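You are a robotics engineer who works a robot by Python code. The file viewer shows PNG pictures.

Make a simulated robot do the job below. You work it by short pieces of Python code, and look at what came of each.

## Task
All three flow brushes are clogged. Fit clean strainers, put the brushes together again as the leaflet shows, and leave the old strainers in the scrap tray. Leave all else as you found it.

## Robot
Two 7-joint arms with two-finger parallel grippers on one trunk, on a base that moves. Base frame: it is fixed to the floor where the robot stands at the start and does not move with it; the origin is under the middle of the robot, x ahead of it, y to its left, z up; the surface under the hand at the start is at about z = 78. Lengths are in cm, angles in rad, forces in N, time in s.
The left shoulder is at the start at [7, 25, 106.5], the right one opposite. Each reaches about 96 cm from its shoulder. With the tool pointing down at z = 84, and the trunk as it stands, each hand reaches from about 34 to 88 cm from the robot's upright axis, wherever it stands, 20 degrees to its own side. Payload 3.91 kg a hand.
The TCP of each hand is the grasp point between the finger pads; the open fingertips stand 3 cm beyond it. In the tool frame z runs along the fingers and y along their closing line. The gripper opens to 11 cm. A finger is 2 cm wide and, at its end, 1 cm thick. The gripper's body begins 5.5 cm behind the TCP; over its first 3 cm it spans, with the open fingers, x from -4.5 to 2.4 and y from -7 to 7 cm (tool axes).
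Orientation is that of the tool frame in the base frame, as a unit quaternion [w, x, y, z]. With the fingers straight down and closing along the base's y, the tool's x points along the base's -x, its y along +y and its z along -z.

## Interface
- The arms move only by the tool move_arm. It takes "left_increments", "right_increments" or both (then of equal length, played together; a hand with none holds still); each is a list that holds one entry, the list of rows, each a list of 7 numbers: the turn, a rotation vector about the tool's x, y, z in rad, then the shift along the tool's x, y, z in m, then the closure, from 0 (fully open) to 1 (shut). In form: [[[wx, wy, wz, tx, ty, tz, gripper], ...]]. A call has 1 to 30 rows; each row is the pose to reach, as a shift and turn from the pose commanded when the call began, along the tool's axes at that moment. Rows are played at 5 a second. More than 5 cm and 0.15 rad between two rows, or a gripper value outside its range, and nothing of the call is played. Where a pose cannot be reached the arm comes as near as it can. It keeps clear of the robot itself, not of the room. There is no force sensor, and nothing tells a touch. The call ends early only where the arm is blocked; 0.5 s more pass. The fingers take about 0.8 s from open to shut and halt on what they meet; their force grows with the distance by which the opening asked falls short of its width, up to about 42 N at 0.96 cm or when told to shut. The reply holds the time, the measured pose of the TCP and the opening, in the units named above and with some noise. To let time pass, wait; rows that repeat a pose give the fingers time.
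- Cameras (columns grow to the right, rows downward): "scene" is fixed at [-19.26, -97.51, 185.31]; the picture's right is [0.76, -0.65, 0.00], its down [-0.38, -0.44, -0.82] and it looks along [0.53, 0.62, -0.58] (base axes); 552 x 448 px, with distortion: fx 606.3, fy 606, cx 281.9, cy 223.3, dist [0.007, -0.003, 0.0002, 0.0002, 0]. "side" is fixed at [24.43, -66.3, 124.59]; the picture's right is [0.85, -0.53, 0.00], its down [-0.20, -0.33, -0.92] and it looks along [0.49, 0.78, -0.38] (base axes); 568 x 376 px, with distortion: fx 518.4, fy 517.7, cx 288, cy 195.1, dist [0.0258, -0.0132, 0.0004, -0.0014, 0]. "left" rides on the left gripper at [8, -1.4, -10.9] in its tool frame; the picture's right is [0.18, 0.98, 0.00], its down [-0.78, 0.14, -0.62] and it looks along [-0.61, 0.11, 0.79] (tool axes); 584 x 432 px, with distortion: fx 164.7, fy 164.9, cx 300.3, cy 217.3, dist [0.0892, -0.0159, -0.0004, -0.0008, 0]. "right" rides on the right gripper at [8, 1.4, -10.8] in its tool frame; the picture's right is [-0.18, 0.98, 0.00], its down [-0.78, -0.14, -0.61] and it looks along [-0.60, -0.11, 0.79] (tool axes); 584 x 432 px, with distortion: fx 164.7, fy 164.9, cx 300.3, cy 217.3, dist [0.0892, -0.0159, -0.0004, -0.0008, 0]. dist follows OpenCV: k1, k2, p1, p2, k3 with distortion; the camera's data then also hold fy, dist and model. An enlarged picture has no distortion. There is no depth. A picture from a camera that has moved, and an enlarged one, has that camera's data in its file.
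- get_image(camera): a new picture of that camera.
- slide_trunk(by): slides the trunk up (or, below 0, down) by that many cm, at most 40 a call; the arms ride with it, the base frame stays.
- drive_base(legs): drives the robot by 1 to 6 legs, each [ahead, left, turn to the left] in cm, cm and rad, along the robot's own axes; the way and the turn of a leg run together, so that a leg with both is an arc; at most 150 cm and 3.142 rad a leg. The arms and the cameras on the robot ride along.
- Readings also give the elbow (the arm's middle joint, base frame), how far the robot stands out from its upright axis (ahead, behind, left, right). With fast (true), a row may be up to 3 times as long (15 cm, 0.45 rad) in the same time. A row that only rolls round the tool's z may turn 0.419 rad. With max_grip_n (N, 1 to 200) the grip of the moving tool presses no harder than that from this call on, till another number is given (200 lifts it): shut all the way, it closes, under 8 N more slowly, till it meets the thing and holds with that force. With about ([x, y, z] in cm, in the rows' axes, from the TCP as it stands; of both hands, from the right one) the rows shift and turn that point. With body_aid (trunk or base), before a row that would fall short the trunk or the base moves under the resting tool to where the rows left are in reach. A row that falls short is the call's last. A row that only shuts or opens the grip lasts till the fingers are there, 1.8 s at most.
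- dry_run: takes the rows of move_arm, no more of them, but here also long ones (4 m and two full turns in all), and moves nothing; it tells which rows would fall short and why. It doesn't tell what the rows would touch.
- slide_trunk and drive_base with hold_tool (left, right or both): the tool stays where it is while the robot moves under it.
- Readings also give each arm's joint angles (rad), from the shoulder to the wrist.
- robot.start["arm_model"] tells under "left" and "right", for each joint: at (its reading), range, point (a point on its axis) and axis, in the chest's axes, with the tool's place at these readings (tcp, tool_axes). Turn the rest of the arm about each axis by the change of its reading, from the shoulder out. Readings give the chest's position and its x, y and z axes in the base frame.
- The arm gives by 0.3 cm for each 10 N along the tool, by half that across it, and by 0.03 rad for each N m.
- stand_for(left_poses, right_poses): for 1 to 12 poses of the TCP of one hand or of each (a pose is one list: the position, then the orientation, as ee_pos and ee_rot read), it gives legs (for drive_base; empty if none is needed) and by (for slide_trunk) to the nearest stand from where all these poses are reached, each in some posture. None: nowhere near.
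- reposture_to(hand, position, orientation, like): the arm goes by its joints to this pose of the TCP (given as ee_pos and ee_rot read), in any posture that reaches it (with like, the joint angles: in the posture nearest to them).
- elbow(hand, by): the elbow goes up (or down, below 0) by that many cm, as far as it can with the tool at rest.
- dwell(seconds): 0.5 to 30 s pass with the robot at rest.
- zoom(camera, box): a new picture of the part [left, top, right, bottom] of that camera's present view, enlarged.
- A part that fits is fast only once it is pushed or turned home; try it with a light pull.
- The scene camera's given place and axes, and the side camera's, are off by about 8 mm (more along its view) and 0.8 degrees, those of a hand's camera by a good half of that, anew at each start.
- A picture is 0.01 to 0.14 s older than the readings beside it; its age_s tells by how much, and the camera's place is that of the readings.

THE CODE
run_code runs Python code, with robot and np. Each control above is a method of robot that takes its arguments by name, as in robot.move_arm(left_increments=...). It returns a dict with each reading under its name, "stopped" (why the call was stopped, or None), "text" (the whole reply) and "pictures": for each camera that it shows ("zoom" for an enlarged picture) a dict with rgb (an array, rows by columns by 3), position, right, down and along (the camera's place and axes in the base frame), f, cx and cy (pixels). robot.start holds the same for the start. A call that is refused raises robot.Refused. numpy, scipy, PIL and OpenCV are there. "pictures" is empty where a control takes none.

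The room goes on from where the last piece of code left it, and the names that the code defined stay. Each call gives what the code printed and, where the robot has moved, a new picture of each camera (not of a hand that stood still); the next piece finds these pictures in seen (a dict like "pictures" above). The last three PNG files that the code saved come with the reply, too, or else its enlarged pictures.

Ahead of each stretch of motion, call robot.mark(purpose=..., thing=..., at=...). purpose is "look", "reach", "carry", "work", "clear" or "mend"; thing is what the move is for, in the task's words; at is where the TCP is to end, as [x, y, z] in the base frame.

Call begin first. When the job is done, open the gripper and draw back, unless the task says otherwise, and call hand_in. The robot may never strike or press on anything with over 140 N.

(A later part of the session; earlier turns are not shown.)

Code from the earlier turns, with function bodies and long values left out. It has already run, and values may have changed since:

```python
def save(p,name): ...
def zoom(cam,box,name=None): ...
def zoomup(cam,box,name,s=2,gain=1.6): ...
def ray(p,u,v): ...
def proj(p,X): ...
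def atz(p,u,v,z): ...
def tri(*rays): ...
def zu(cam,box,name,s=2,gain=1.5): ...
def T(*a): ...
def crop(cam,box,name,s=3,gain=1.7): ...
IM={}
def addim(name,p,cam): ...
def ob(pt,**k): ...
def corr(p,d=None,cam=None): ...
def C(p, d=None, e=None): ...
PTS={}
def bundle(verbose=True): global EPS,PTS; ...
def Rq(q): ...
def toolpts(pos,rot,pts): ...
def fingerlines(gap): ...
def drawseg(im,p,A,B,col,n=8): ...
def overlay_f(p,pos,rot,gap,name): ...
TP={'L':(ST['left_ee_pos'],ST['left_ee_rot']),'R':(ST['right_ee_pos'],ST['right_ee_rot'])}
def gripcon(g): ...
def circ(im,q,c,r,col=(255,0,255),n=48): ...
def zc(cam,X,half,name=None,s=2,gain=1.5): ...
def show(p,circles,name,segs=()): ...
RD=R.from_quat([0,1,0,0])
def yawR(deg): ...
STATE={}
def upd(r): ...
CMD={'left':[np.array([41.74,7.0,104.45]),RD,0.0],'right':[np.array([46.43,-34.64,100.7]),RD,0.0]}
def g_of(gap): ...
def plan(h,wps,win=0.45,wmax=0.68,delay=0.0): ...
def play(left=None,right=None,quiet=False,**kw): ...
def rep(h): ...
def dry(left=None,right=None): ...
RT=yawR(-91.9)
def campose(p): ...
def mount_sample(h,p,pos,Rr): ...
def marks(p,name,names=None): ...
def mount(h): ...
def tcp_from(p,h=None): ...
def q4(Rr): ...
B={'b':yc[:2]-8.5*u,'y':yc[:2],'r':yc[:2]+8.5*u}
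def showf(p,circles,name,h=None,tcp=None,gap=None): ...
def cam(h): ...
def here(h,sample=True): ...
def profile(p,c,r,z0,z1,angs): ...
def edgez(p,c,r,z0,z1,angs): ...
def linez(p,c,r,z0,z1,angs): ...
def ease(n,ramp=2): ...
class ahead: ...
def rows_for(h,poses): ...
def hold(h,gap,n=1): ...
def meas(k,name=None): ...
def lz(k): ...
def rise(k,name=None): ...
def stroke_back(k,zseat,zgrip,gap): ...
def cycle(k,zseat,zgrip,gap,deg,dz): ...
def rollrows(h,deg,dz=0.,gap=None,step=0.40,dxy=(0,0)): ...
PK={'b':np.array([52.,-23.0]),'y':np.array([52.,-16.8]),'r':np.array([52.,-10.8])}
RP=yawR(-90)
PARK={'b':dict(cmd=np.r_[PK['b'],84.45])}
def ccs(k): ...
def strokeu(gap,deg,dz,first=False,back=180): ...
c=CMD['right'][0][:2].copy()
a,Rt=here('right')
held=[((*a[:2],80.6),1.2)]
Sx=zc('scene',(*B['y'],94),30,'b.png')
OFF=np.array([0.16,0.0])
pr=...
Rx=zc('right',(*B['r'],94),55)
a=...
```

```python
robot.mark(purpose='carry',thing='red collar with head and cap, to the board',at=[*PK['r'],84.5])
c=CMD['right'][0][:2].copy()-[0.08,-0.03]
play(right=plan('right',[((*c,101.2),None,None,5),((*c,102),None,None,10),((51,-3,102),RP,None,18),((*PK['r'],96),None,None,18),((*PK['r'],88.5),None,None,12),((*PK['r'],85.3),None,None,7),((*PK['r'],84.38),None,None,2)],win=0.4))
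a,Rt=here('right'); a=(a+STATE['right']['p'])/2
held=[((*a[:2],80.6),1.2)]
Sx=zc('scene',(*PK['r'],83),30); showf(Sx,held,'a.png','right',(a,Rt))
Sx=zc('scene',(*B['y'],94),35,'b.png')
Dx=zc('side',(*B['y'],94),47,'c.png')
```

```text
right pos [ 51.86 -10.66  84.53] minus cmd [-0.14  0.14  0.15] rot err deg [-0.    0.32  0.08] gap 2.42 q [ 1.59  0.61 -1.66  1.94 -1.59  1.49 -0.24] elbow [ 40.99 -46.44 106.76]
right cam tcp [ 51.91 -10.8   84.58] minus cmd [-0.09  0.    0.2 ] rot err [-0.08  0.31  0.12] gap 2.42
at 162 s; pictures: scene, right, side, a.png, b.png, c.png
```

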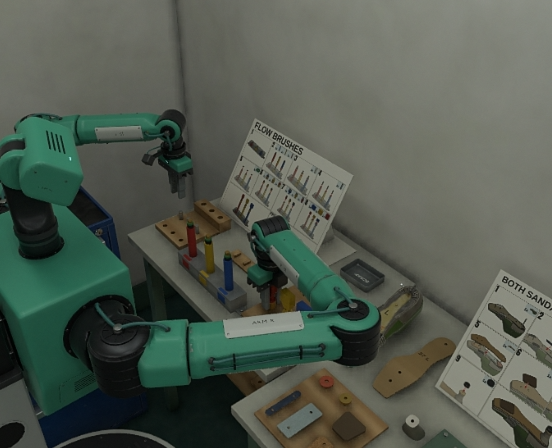

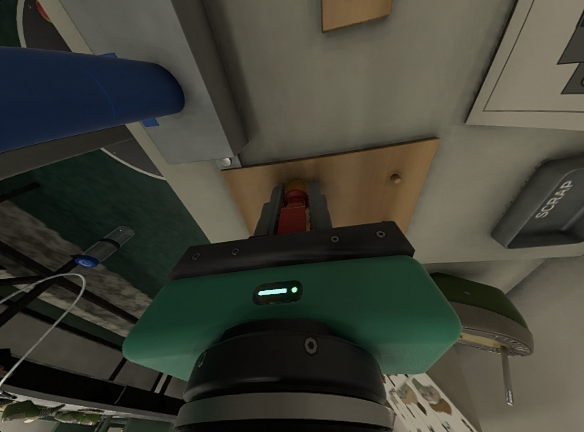

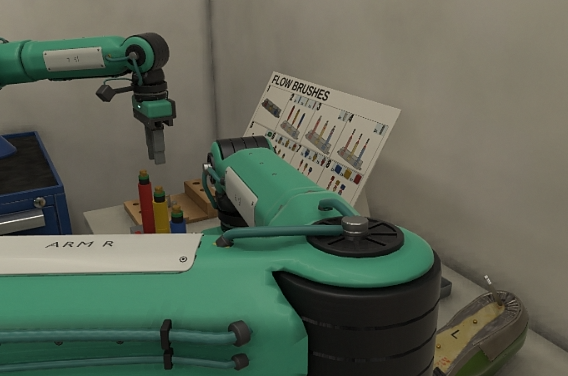

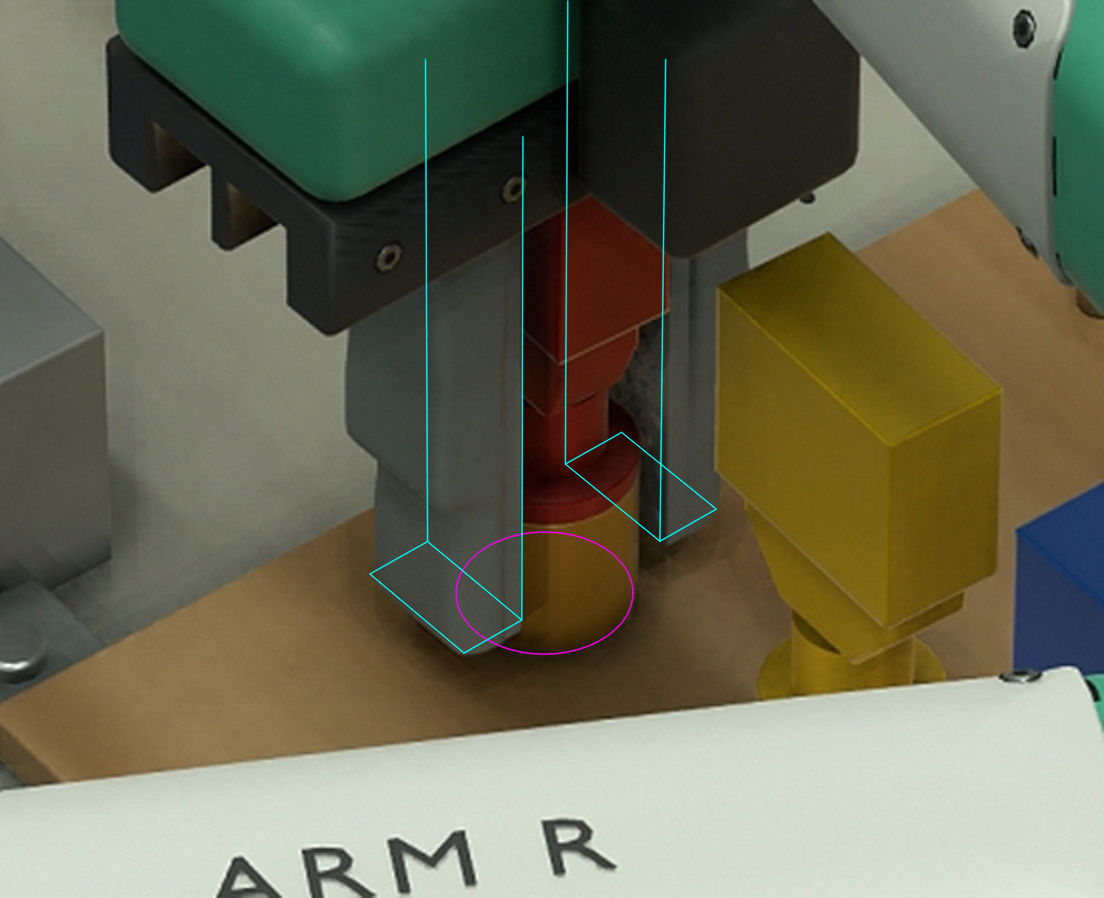

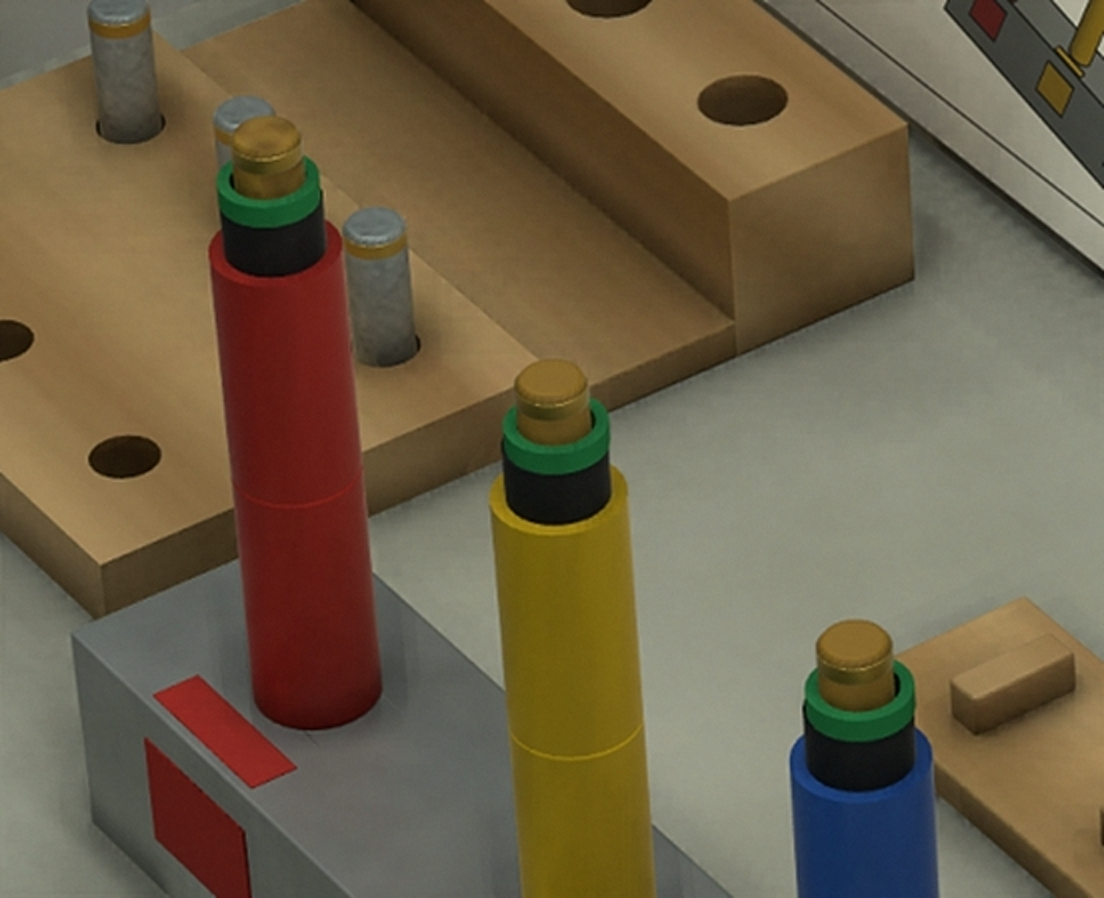

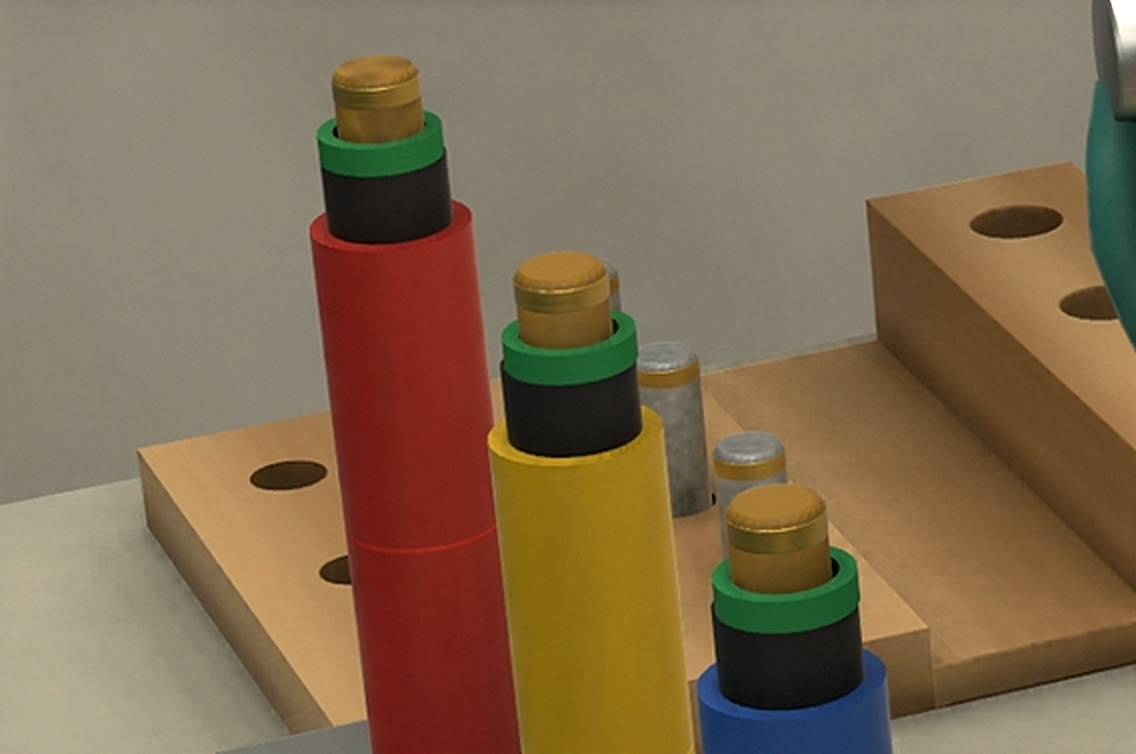

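```python
OS={}
for k,a,b in(('r',(267,137),(376,72)),('y',(551,379),(560,271)),('b',(855,642),(776,507))):
    X,e=tri(ray(C(Sx),*a),ray(C(Dx),*b)); p1=atz(C(Sx),*a,95.48); p2=atz(C(Dx),*b,95.48); print(k,X,e,p1,p2,B[k]); OS[k]=(p1[:2]+p2[:2])/2
cs2=[]
for k in 'ryb':
    c=OS[k]; cs2+=[((*c,93.33),1.1),((*c,94.3),0.82),((*c,94.73),0.82),((*c,95.48),0.5)]
show(Dx,cs2,'a.png'); show(Sx,cs2,'b.png')
SN=[PTS[n][:2].copy() for n in('s1top','s2top','s3top')]; print(SN)
Lx=zc('left',(*SN[1],84),60); showf(Lx,[((*c,84.09),0.5) for c in SN]+[((*c,81.33),0.62) for c in SN],'c.png')
here('left')
```

```text
r [46.45 15.21 95.57] [0.02, 0.02] [46.49 15.31 95.48] [46.53 15.48 95.48] [46.45 15.31]
y [46.21  6.8  95.54] [0.0, 0.0] [46.26  6.88 95.48] [46.25  6.95 95.48] [46.17  6.81]
b [45.92 -1.68 95.54] [0.01, 0.01] [45.97 -1.61 95.48] [45.95 -1.57 95.48] [45.92 -1.67]
[array([54.82, 25.98]), array([54.95, 30.48]), array([55.06, 34.95])]
left cam tcp [54.94 34.91 93.28] minus cmd [ 0.09 -0.03  0.24] rot err [-0.11 -0.04 -0.12] gap 2.74
at 162 s; pictures: a.png, b.png, c.png
```

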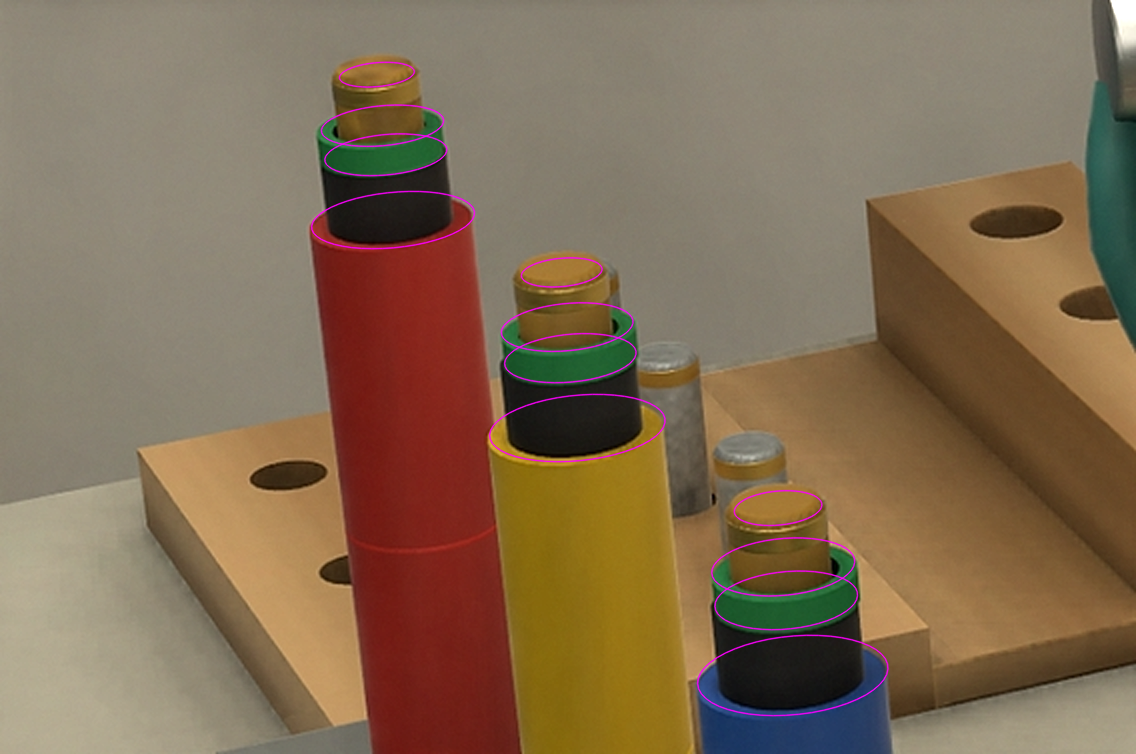

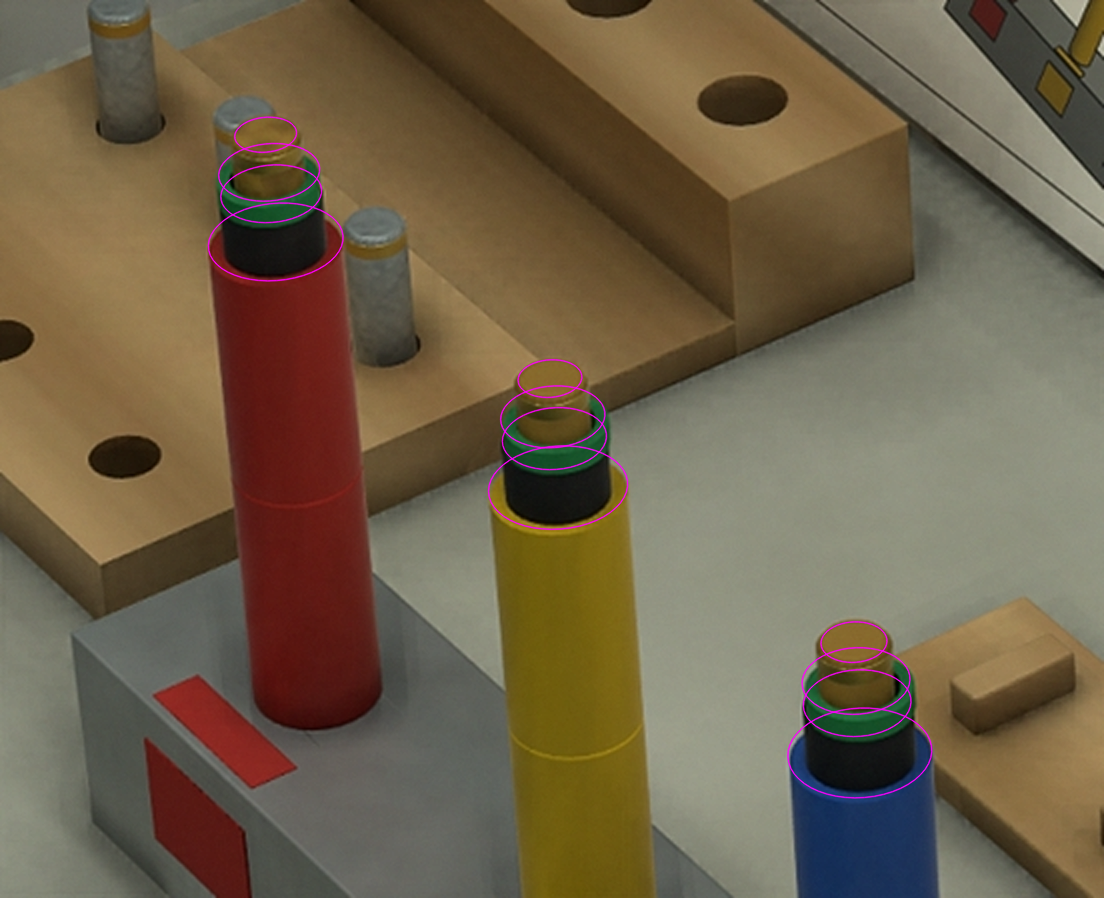

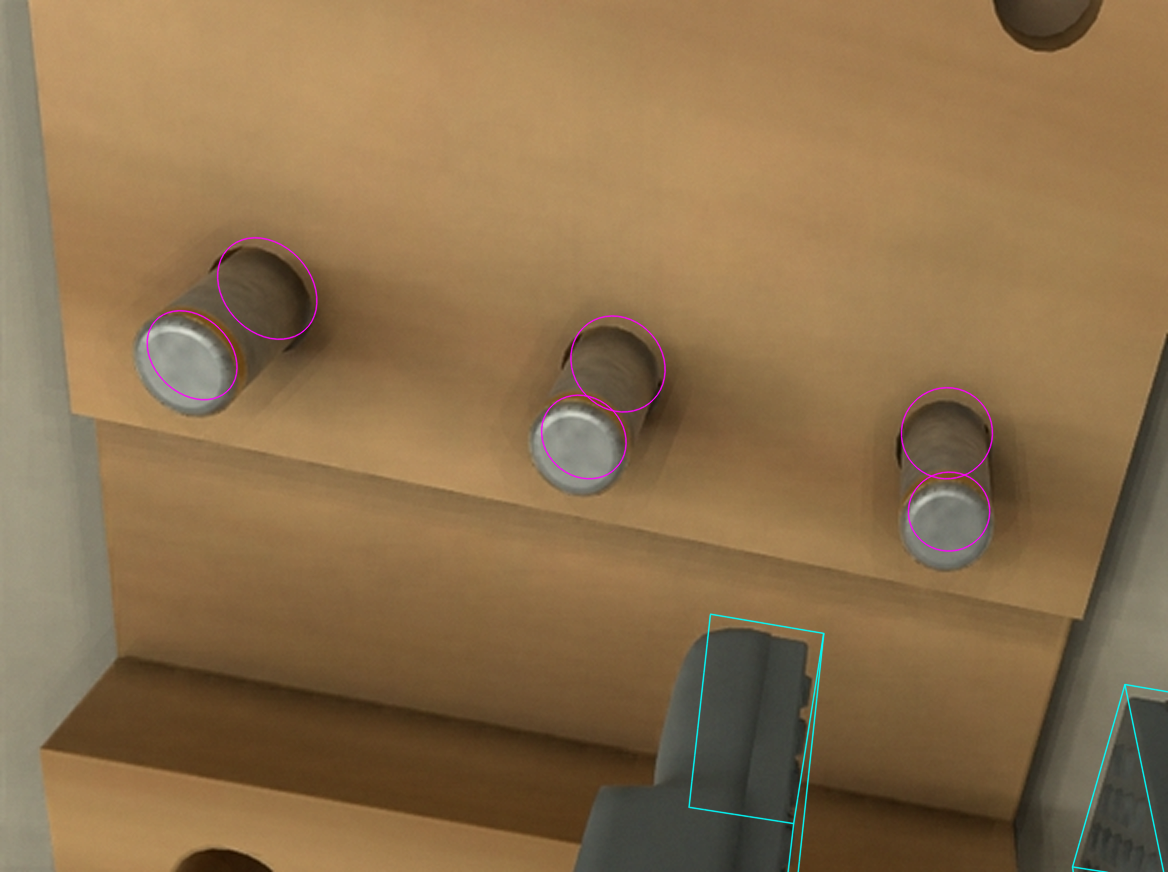

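```python
OS={'r':np.array([46.47,15.27]),'y':np.array([46.21,6.8]),'b':np.array([45.92,-1.67])}
robot.mark(purpose='clear',thing='red collar with head and cap',at=[*PK['r'],94])
play(right=[(np.r_[PK['r'],84.42],RP,g_of(2.7)),(np.r_[PK['r'],84.42],RP,g_of(3.2)),(np.r_[PK['r'],84.42],RP,g_of(4.2))],quiet=True)
PARK['r']=dict(cmd=np.r_[PK['r'],84.42],img=zc('right',(*PK['r'],81.5),45))
robot.mark(purpose='reach',thing='old strainer of the red brush (left hand: a clean strainer)',at=[*OS['r'],97.9])
o=np.array([0.08,-0.02])
pr=plan('right',[((*PK['r'],94.5),None,None,12),((50,0,101.5),yawR(-45),3,18),((*(OS['r']+o),102),RD,2.4,18),((*(OS['r']+o),99.2),None,None,7),((*(OS['r']+o),98.05),None,None,3)])
pl=plan('left',[((SN[2][0]-0.04,SN[2][1],88.2),None,2.4,6),((SN[2][0]-0.04,SN[2][1],86.55),None,None,3)],delay=1.5)
dry(pl,pr); play(pl,pr)
ar=here('right'); al=here('left')
def neck(c,top=True): return [((*c,93.33),1.1),((*c,94.73),0.82)]+([((*c,95.52),0.5)] if top else [])
Rx=zc('right',(*OS['r'],95),35); showf(Rx,neck(OS['r']),'a.png')
Lx=zc('left',(*SN[2],83.5),35); showf(Lx,[((*SN[2],84.09),0.5),((*SN[2],81.33),0.62)],'b.png')
Sx=zc('scene',(*OS['r'],95),25,'c.png')
```

```text
22 rows: every row is in reach
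left pos [55.11 34.97 86.53] minus cmd [ 0.09  0.02 -0.02] rot err deg [ 0.    0.23 -0.23] gap 2.51 q [ 1.61  1.09 -1.63  1.88 -1.56  1.54 -2.36] elbow [ 27.15  59.65 107.2 ]
right pos [46.36 15.41 98.04] minus cmd [-0.19  0.16 -0.01] rot err deg [-0.11 -0.11 -0.23] gap 2.45 q [ 1.73 -0.04 -1.45  1.58 -1.41  1.68 -1.5 ] elbow [ 46.16 -21.61 112.82]
right cam tcp [46.48 15.42 97.99] minus cmd [-0.07  0.17 -0.06] rot err [-0.03  0.01 -0.26] gap 2.45
left cam tcp [55.11 34.9  86.66] minus cmd [ 0.09 -0.05  0.11] rot err [-0.06  0.03 -0.14] gap 2.51
at 168 s; pictures: scene, right, left, side, a.png, b.png, c.png
```

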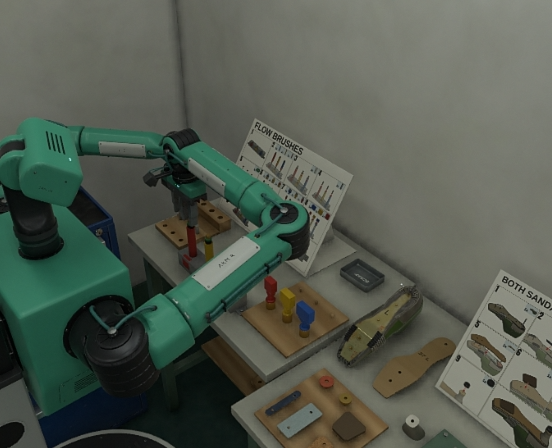

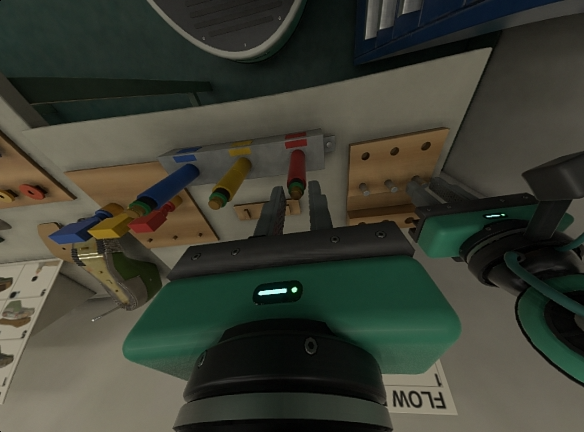

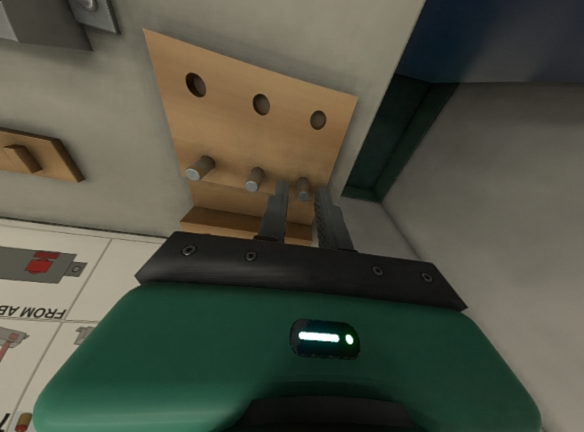

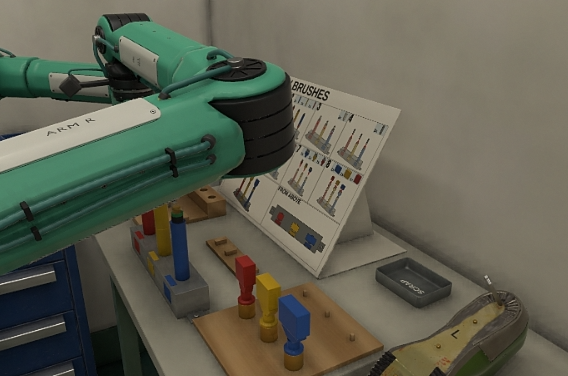

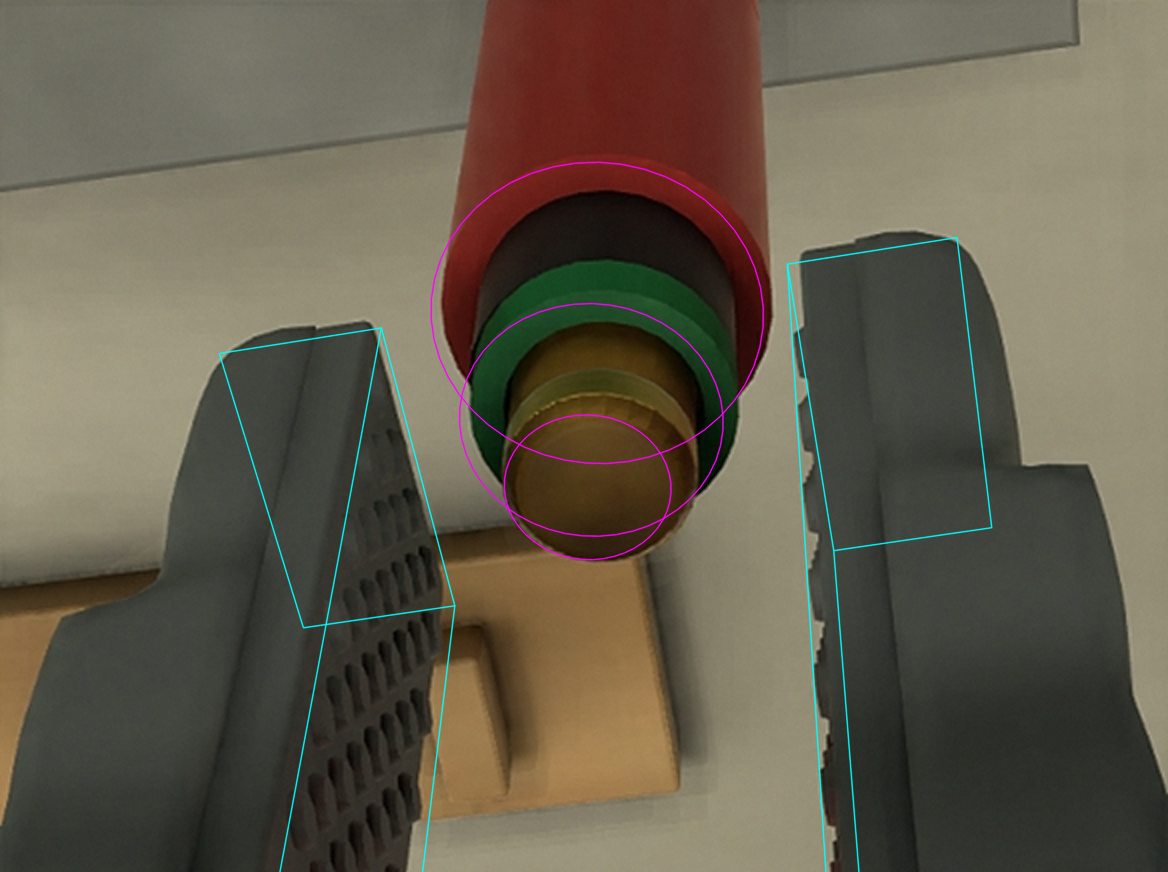

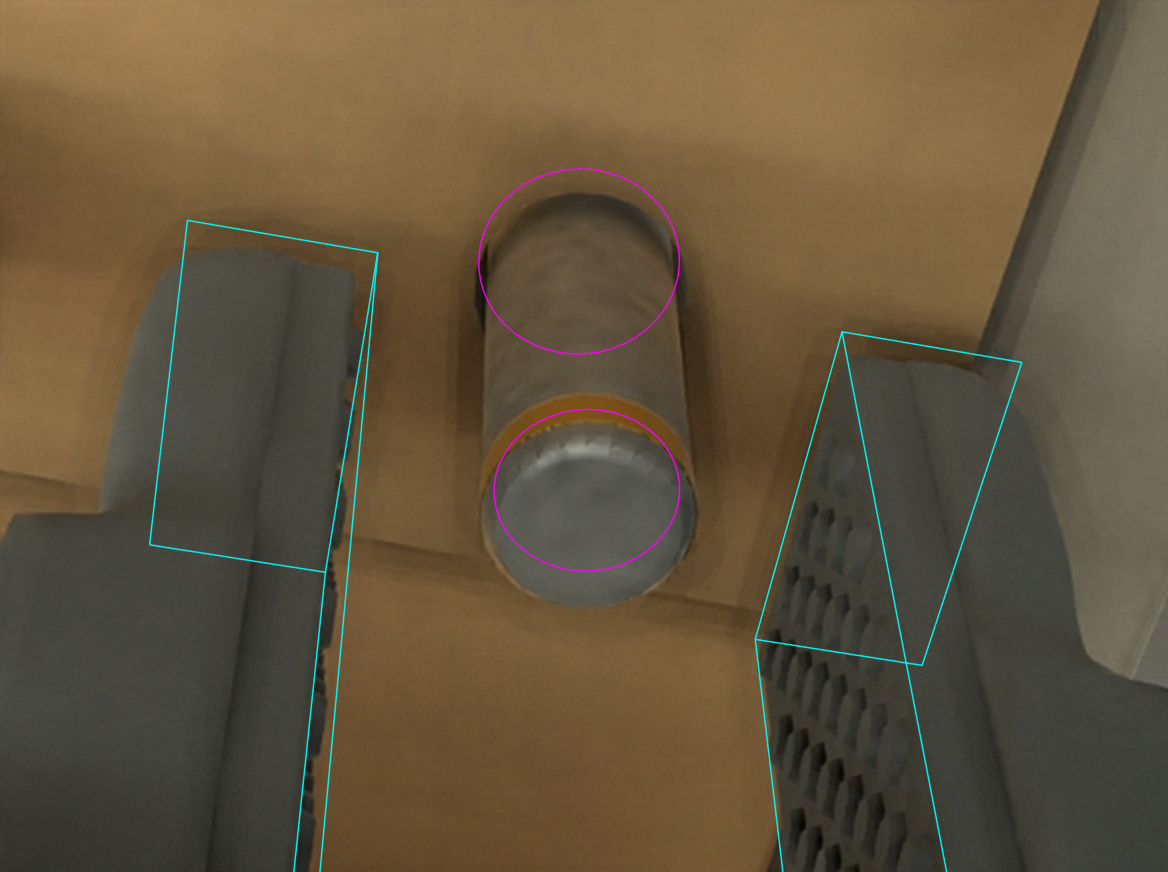

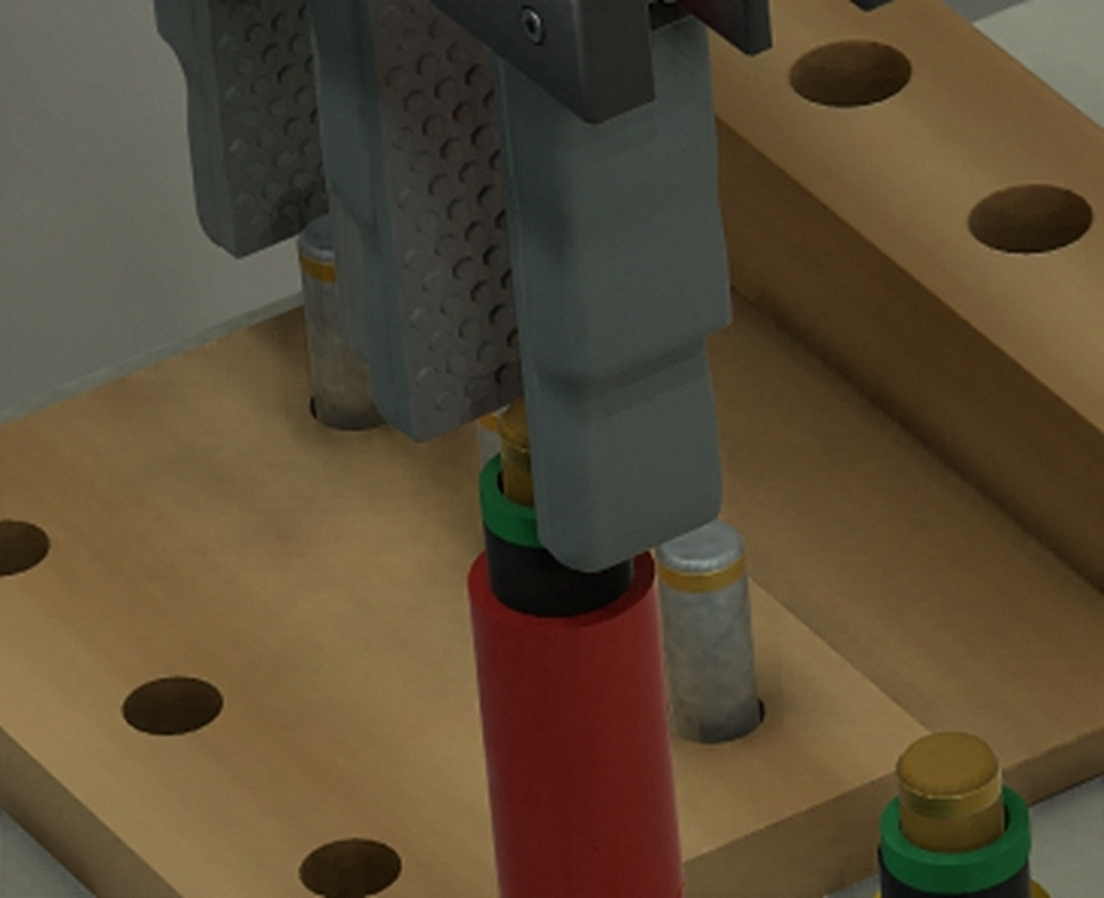

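```python
gripcon(lambda n:PTS[n]); MT={}
for H,h,n in(('L','left','L1'),('R','right','R1')):
    m=(gripcon.loc[H]-gripcon.M).mean(0); Rt=Rq(TP[H][1]); o=TP[H][0]+Rt.apply(m)
    q=C(IM[n],None,EPS[n]); MT[h]=(Rt.inv().apply(q['position']-o),Rt.inv().as_matrix()@np.stack([q['right'],q['down'],q['along']],1)); print(h,m,MT[h][0])
def CT(p):
    q=dict(p); q['position']=MT[p['cam']][0]; q['right'],q['down'],q['along']=MT[p['cam']][1].T; return q
def showt(p,circles,name,gap=None):
    im=p['rgb'].copy(); q=CT(p)
    for c,r in circles: circ(im,q,c,r)
    for a,b in fingerlines(STATE[p['cam']]['gap'] if gap is None else gap): drawseg(im,q,np.array(a,float),np.array(b,float),(0,255,255))
    save(im,name)
tr=atz(CT(Rx),601,482,2.48); tl=atz(CT(Lx),589,517,2.5); print(tr,tl)
for nm,p,pts in(('R',Rx,[(375,322),(803,252),(443,600)]),('L',Lx,[(354,270),(838,354),(755,640)])): print(nm,[atz(CT(p),*u,3.0) for u in pts])
showt(Rx,[(tr,0.5),(tr+[0,0,0.79],0.82),(tr+[0,0,2.19],1.1)],'a.png'); showt(Lx,[(tl,0.5),(tl+[0,0,2.76],0.62)],'b.png')
```

```text
left [-0.1  -0.06 -0.04] [  7.54  -1.62 -10.31]
right [0.1  0.03 0.04] [  8.2    1.87 -11.93]
[-0.07 -0.07  2.48] [0.02 0.12 2.5 ]
R [array([ 0.94, -1.26,  3.  ]), array([0.96, 1.32, 3.  ]), array([-1.05, -1.3 ,  3.  ])]
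L [array([ 0.97, -1.31,  3.  ]), array([0.96, 1.31, 3.  ]), array([-0.91,  1.29,  3.  ])]
at 168 s; pictures: a.png, b.png
```

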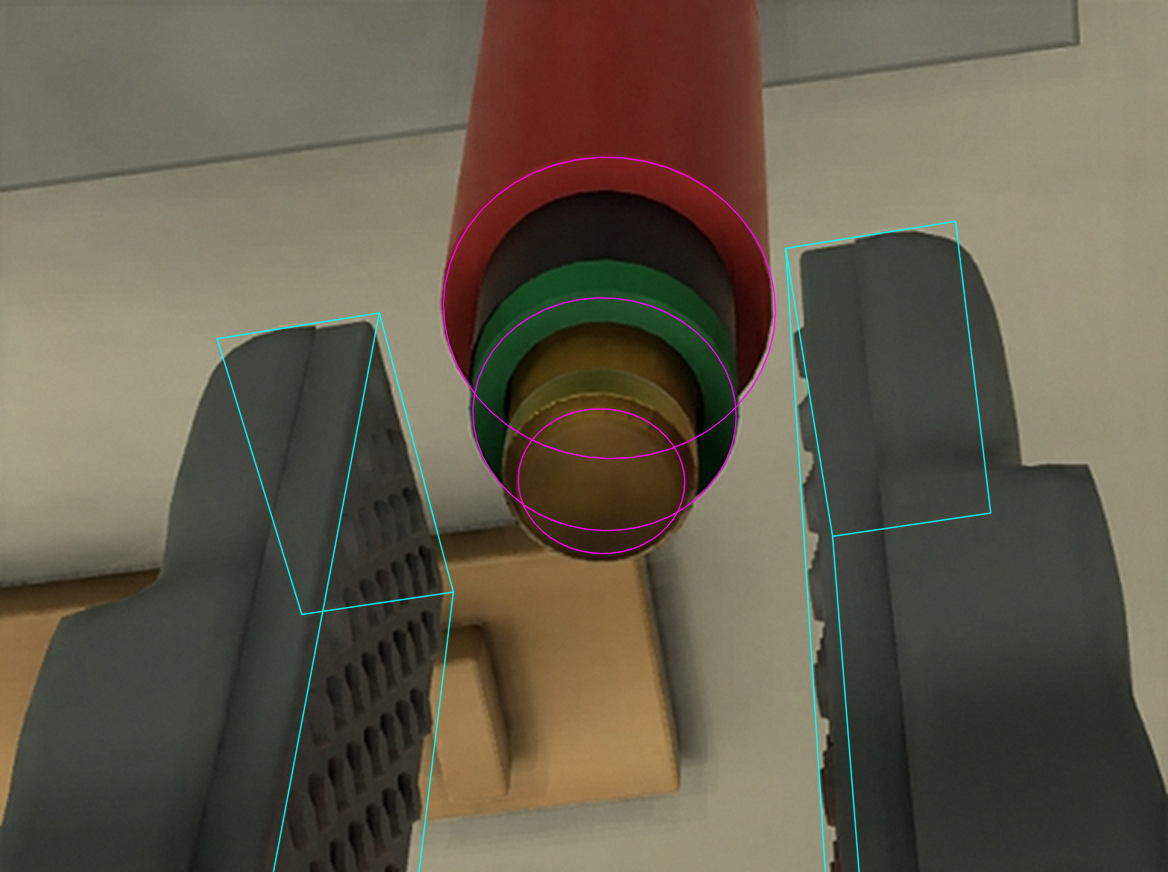

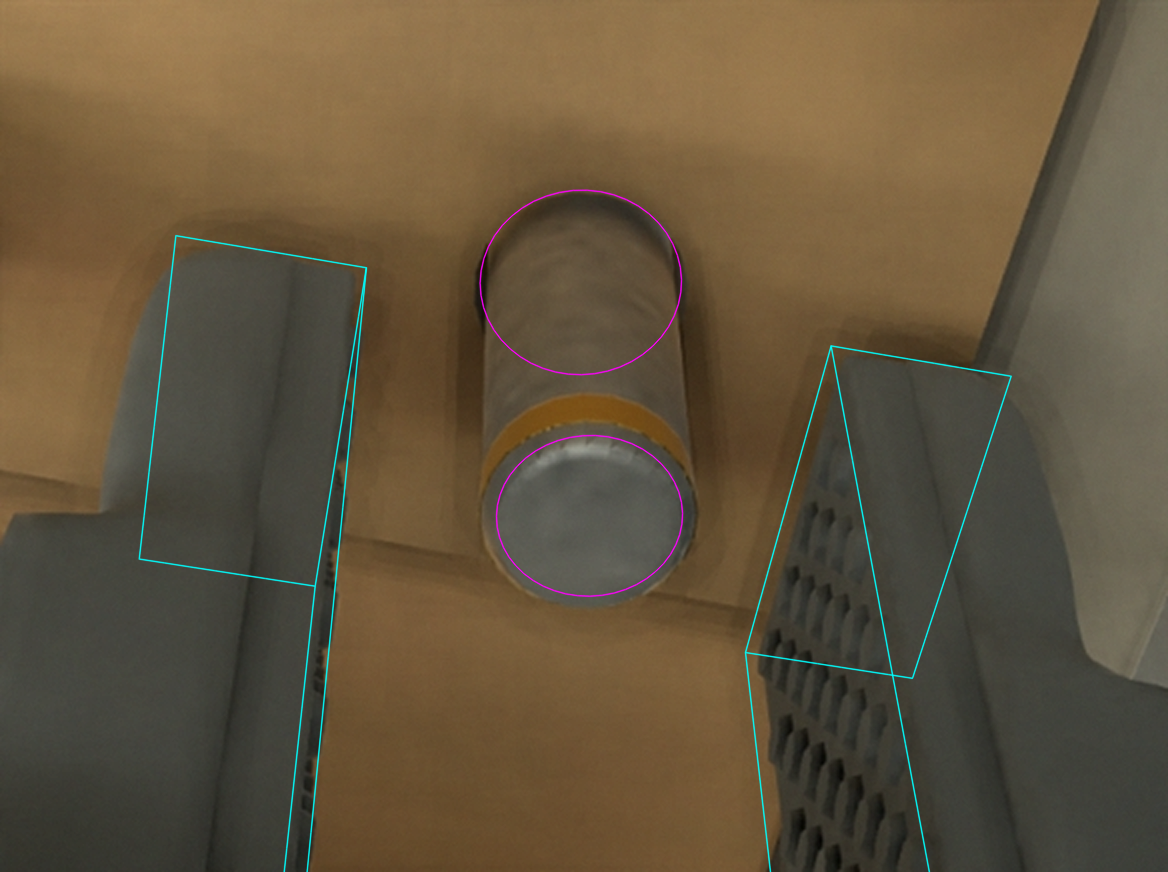

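```python
def nudge(h,d,gap=None,n=1): 
    p0,R0,g0=CMD[h]; return [(p0+np.array(d,float)*(i+1)/n,R0,g0 if gap is None else g_of(gap)) for i in range(n)]
play(left=nudge('left',[0,0.12,-0.18],1.9),right=nudge('right',[0.07,-0.09,-0.1],1.9),quiet=True)
play(left=hold('left',0),right=hold('right',0),max_grip_n=15)
GZ=CMD['right'][0].copy()
Rg=zc('right',(*OS['r'],95),35,'a.png')
robot.mark(purpose='work',thing='draw the old strainer out of the red barrel, and a clean one out of the holder',at=[*OS['r'],102.5])
play(left=plan('left',[(CMD['left'][0]+[0,0,2.2],None,None,3)],win=0.3),right=plan('right',[(CMD['right'][0]+[0,0,1.8],None,None,2.5)],win=0.3))
Rx=zc('right',(*OS['r'],95),35,'a.png')
Lx=zc('left',(*SN[2],83.5),35,'b.png')
Sx=zc('scene',(*OS['r'],95),25,'c.png')
```

```text
left pos [55.09 35.03 86.39] minus cmd [ 0.07 -0.04  0.02] rot err deg [ 0.11  0.11 -0.23] gap 1.07 q [ 1.61  1.09 -1.63  1.88 -1.56  1.54 -2.36] elbow [ 27.19  59.73 106.36]
right pos [46.48 15.33 97.94] minus cmd [-0.14  0.17 -0.01] rot err deg [ 0.23  0.   -0.23] gap 1.05 q [ 1.73 -0.03 -1.45  1.58 -1.41  1.68 -1.5 ] elbow [ 46.13 -21.66 112.64]
left pos [55.03 35.14 88.46] minus cmd [ 0.01  0.07 -0.11] rot err deg [ 0.11  0.11 -0.11] gap 1.07 q [ 1.64  1.1  -1.61  1.88 -1.54  1.58 -2.36] elbow [ 26.95  59.97 107.42]
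right pos [46.51 15.14 99.79] minus cmd [-0.11 -0.02  0.04] rot err deg [ 0.23  0.   -0.23] gap 1.05 q [ 1.76 -0.03 -1.43  1.57 -1.39  1.7  -1.51] elbow [ 46.29 -21.68 113.88]
at 172 s; pictures: scene, right, left, side, a.png, b.png, c.png
```

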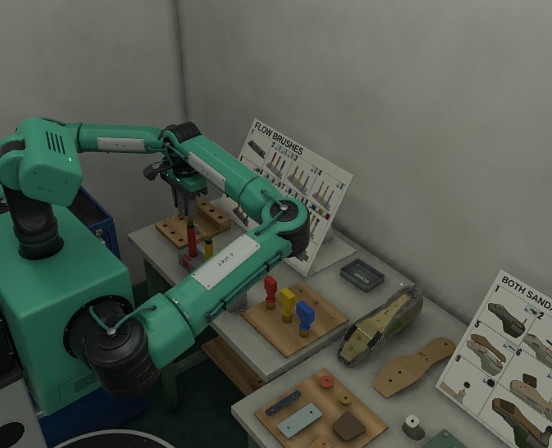

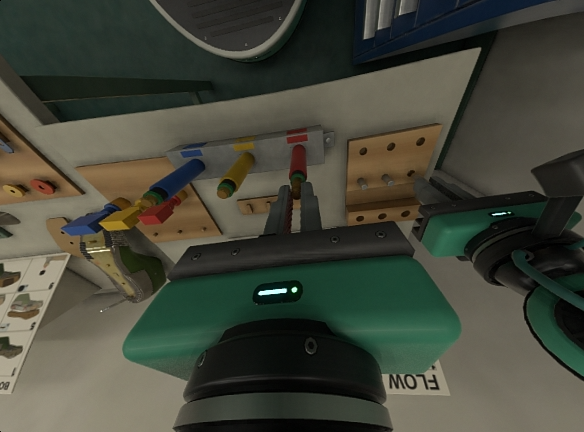

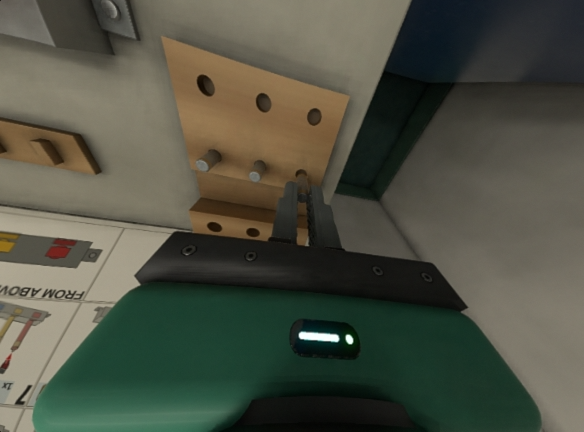

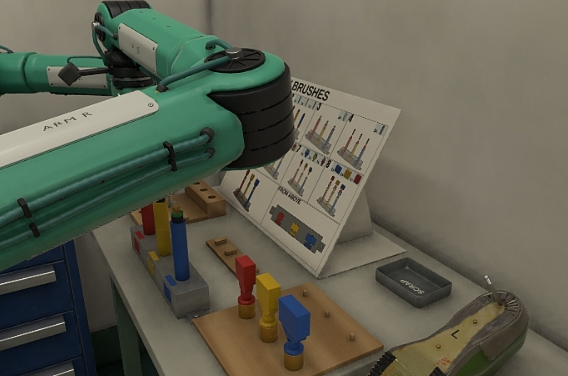

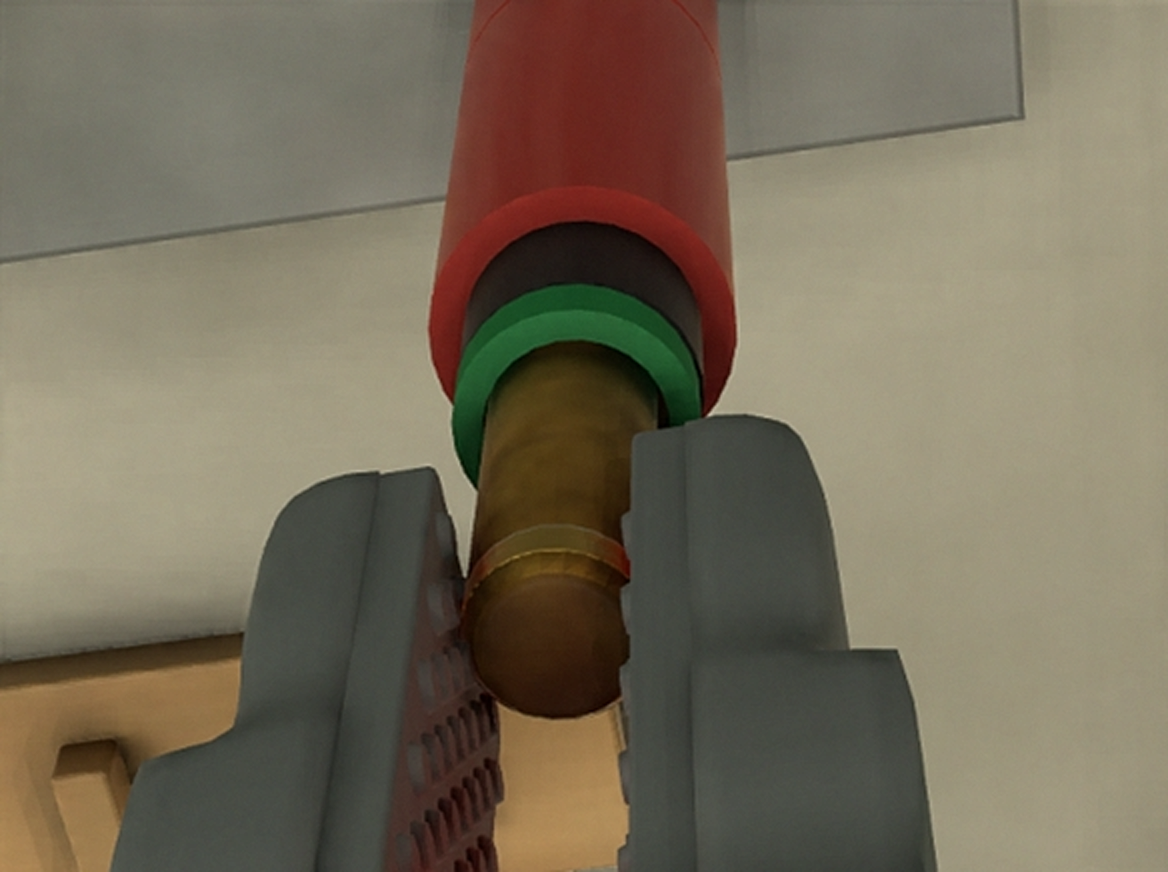

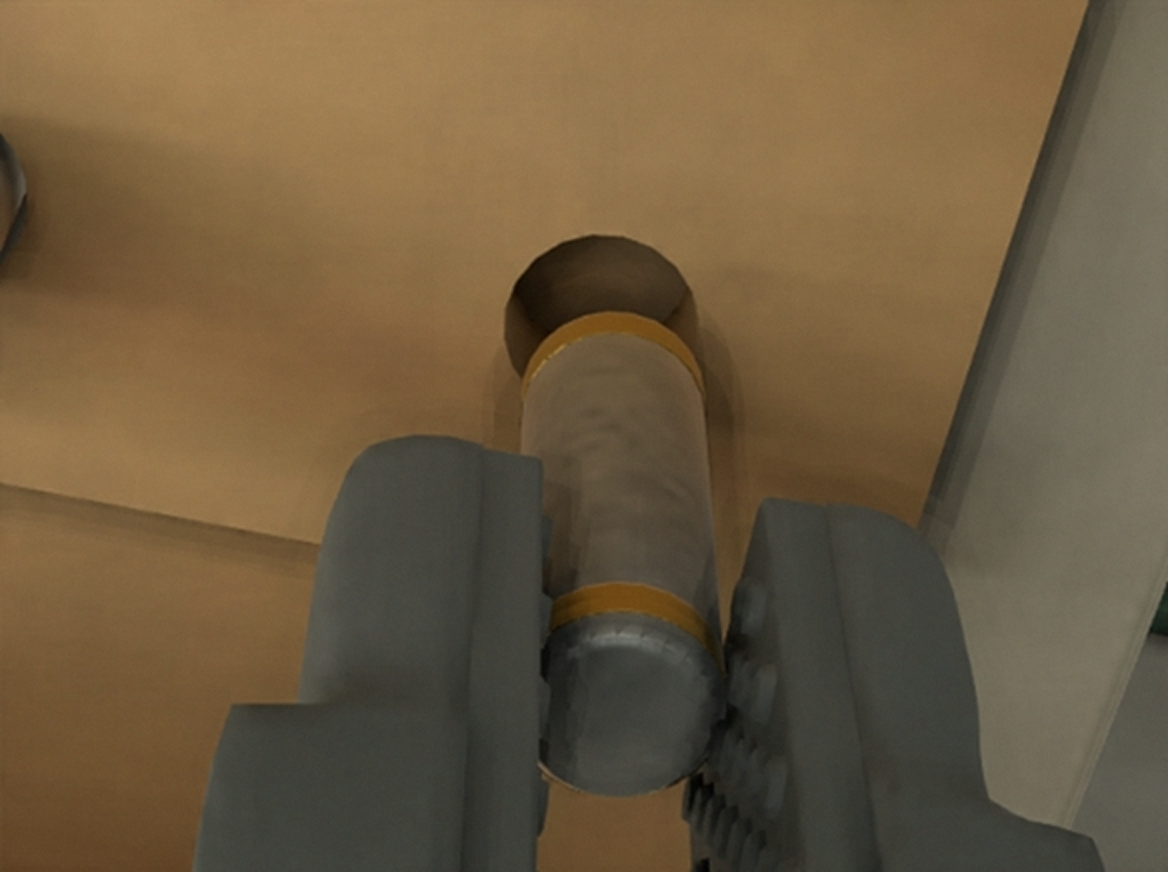

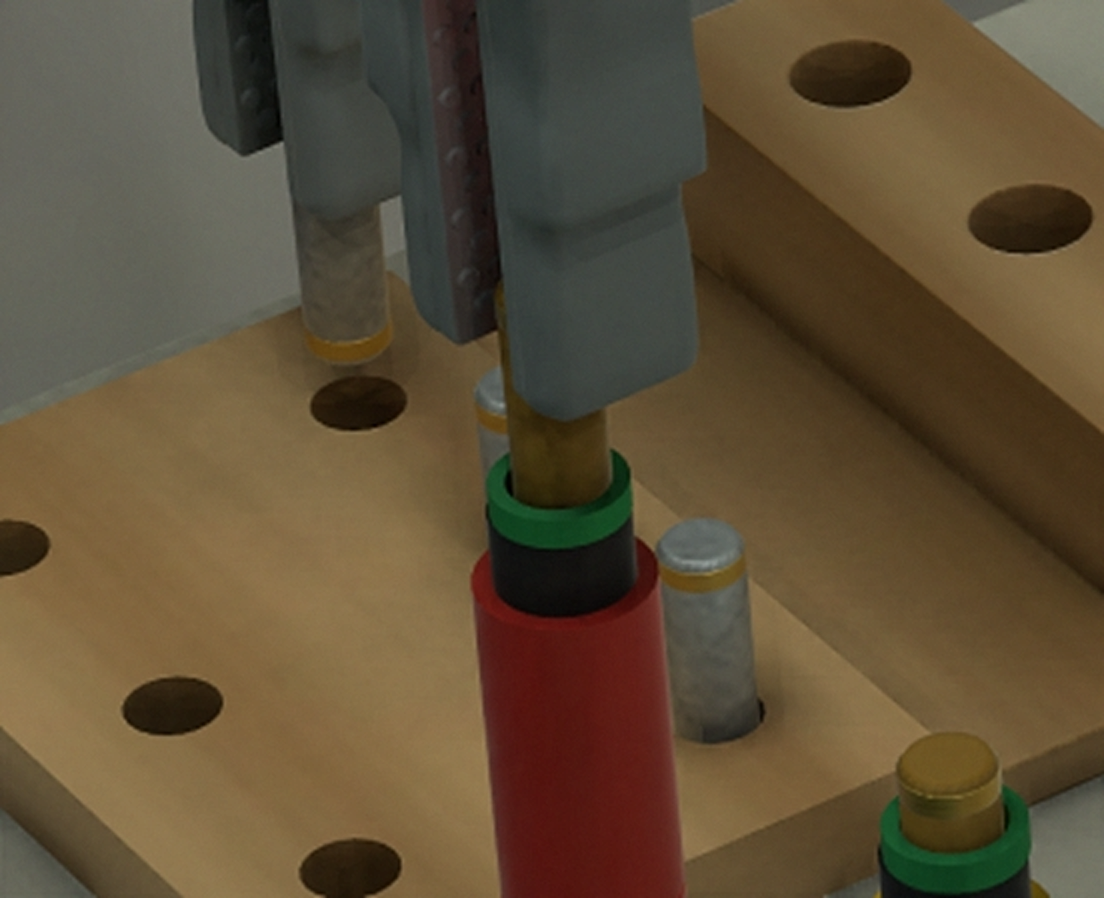

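```python
Dt=zu('side',[300,225,470,325],None); Dt['cam']='side'
St=zu('scene',[300,225,400,305],None); St['cam']='scene'
def rect(cx,cy,hx,hy,z,yaw=0):
    c,s=np.cos(np.radians(yaw)),np.sin(np.radians(yaw)); P=[(cx+a*c-b*s,cy+a*s+b*c,z) for a,b in((-hx,-hy),(hx,-hy),(hx,hy),(-hx,hy))]
    return [(P[i],P[(i+1)%4]) for i in range(4)]
segs=rect(78.0,-17.2,3.65,5.2,82.3,-1.9)+[((66.35,-7.7,80.3),(80.3,-8.9,106.8))]
show(Dt,[],'a.png',segs); show(St,[],'b.png',segs)
```

```text
at 172 s; pictures: a.png, b.png
```

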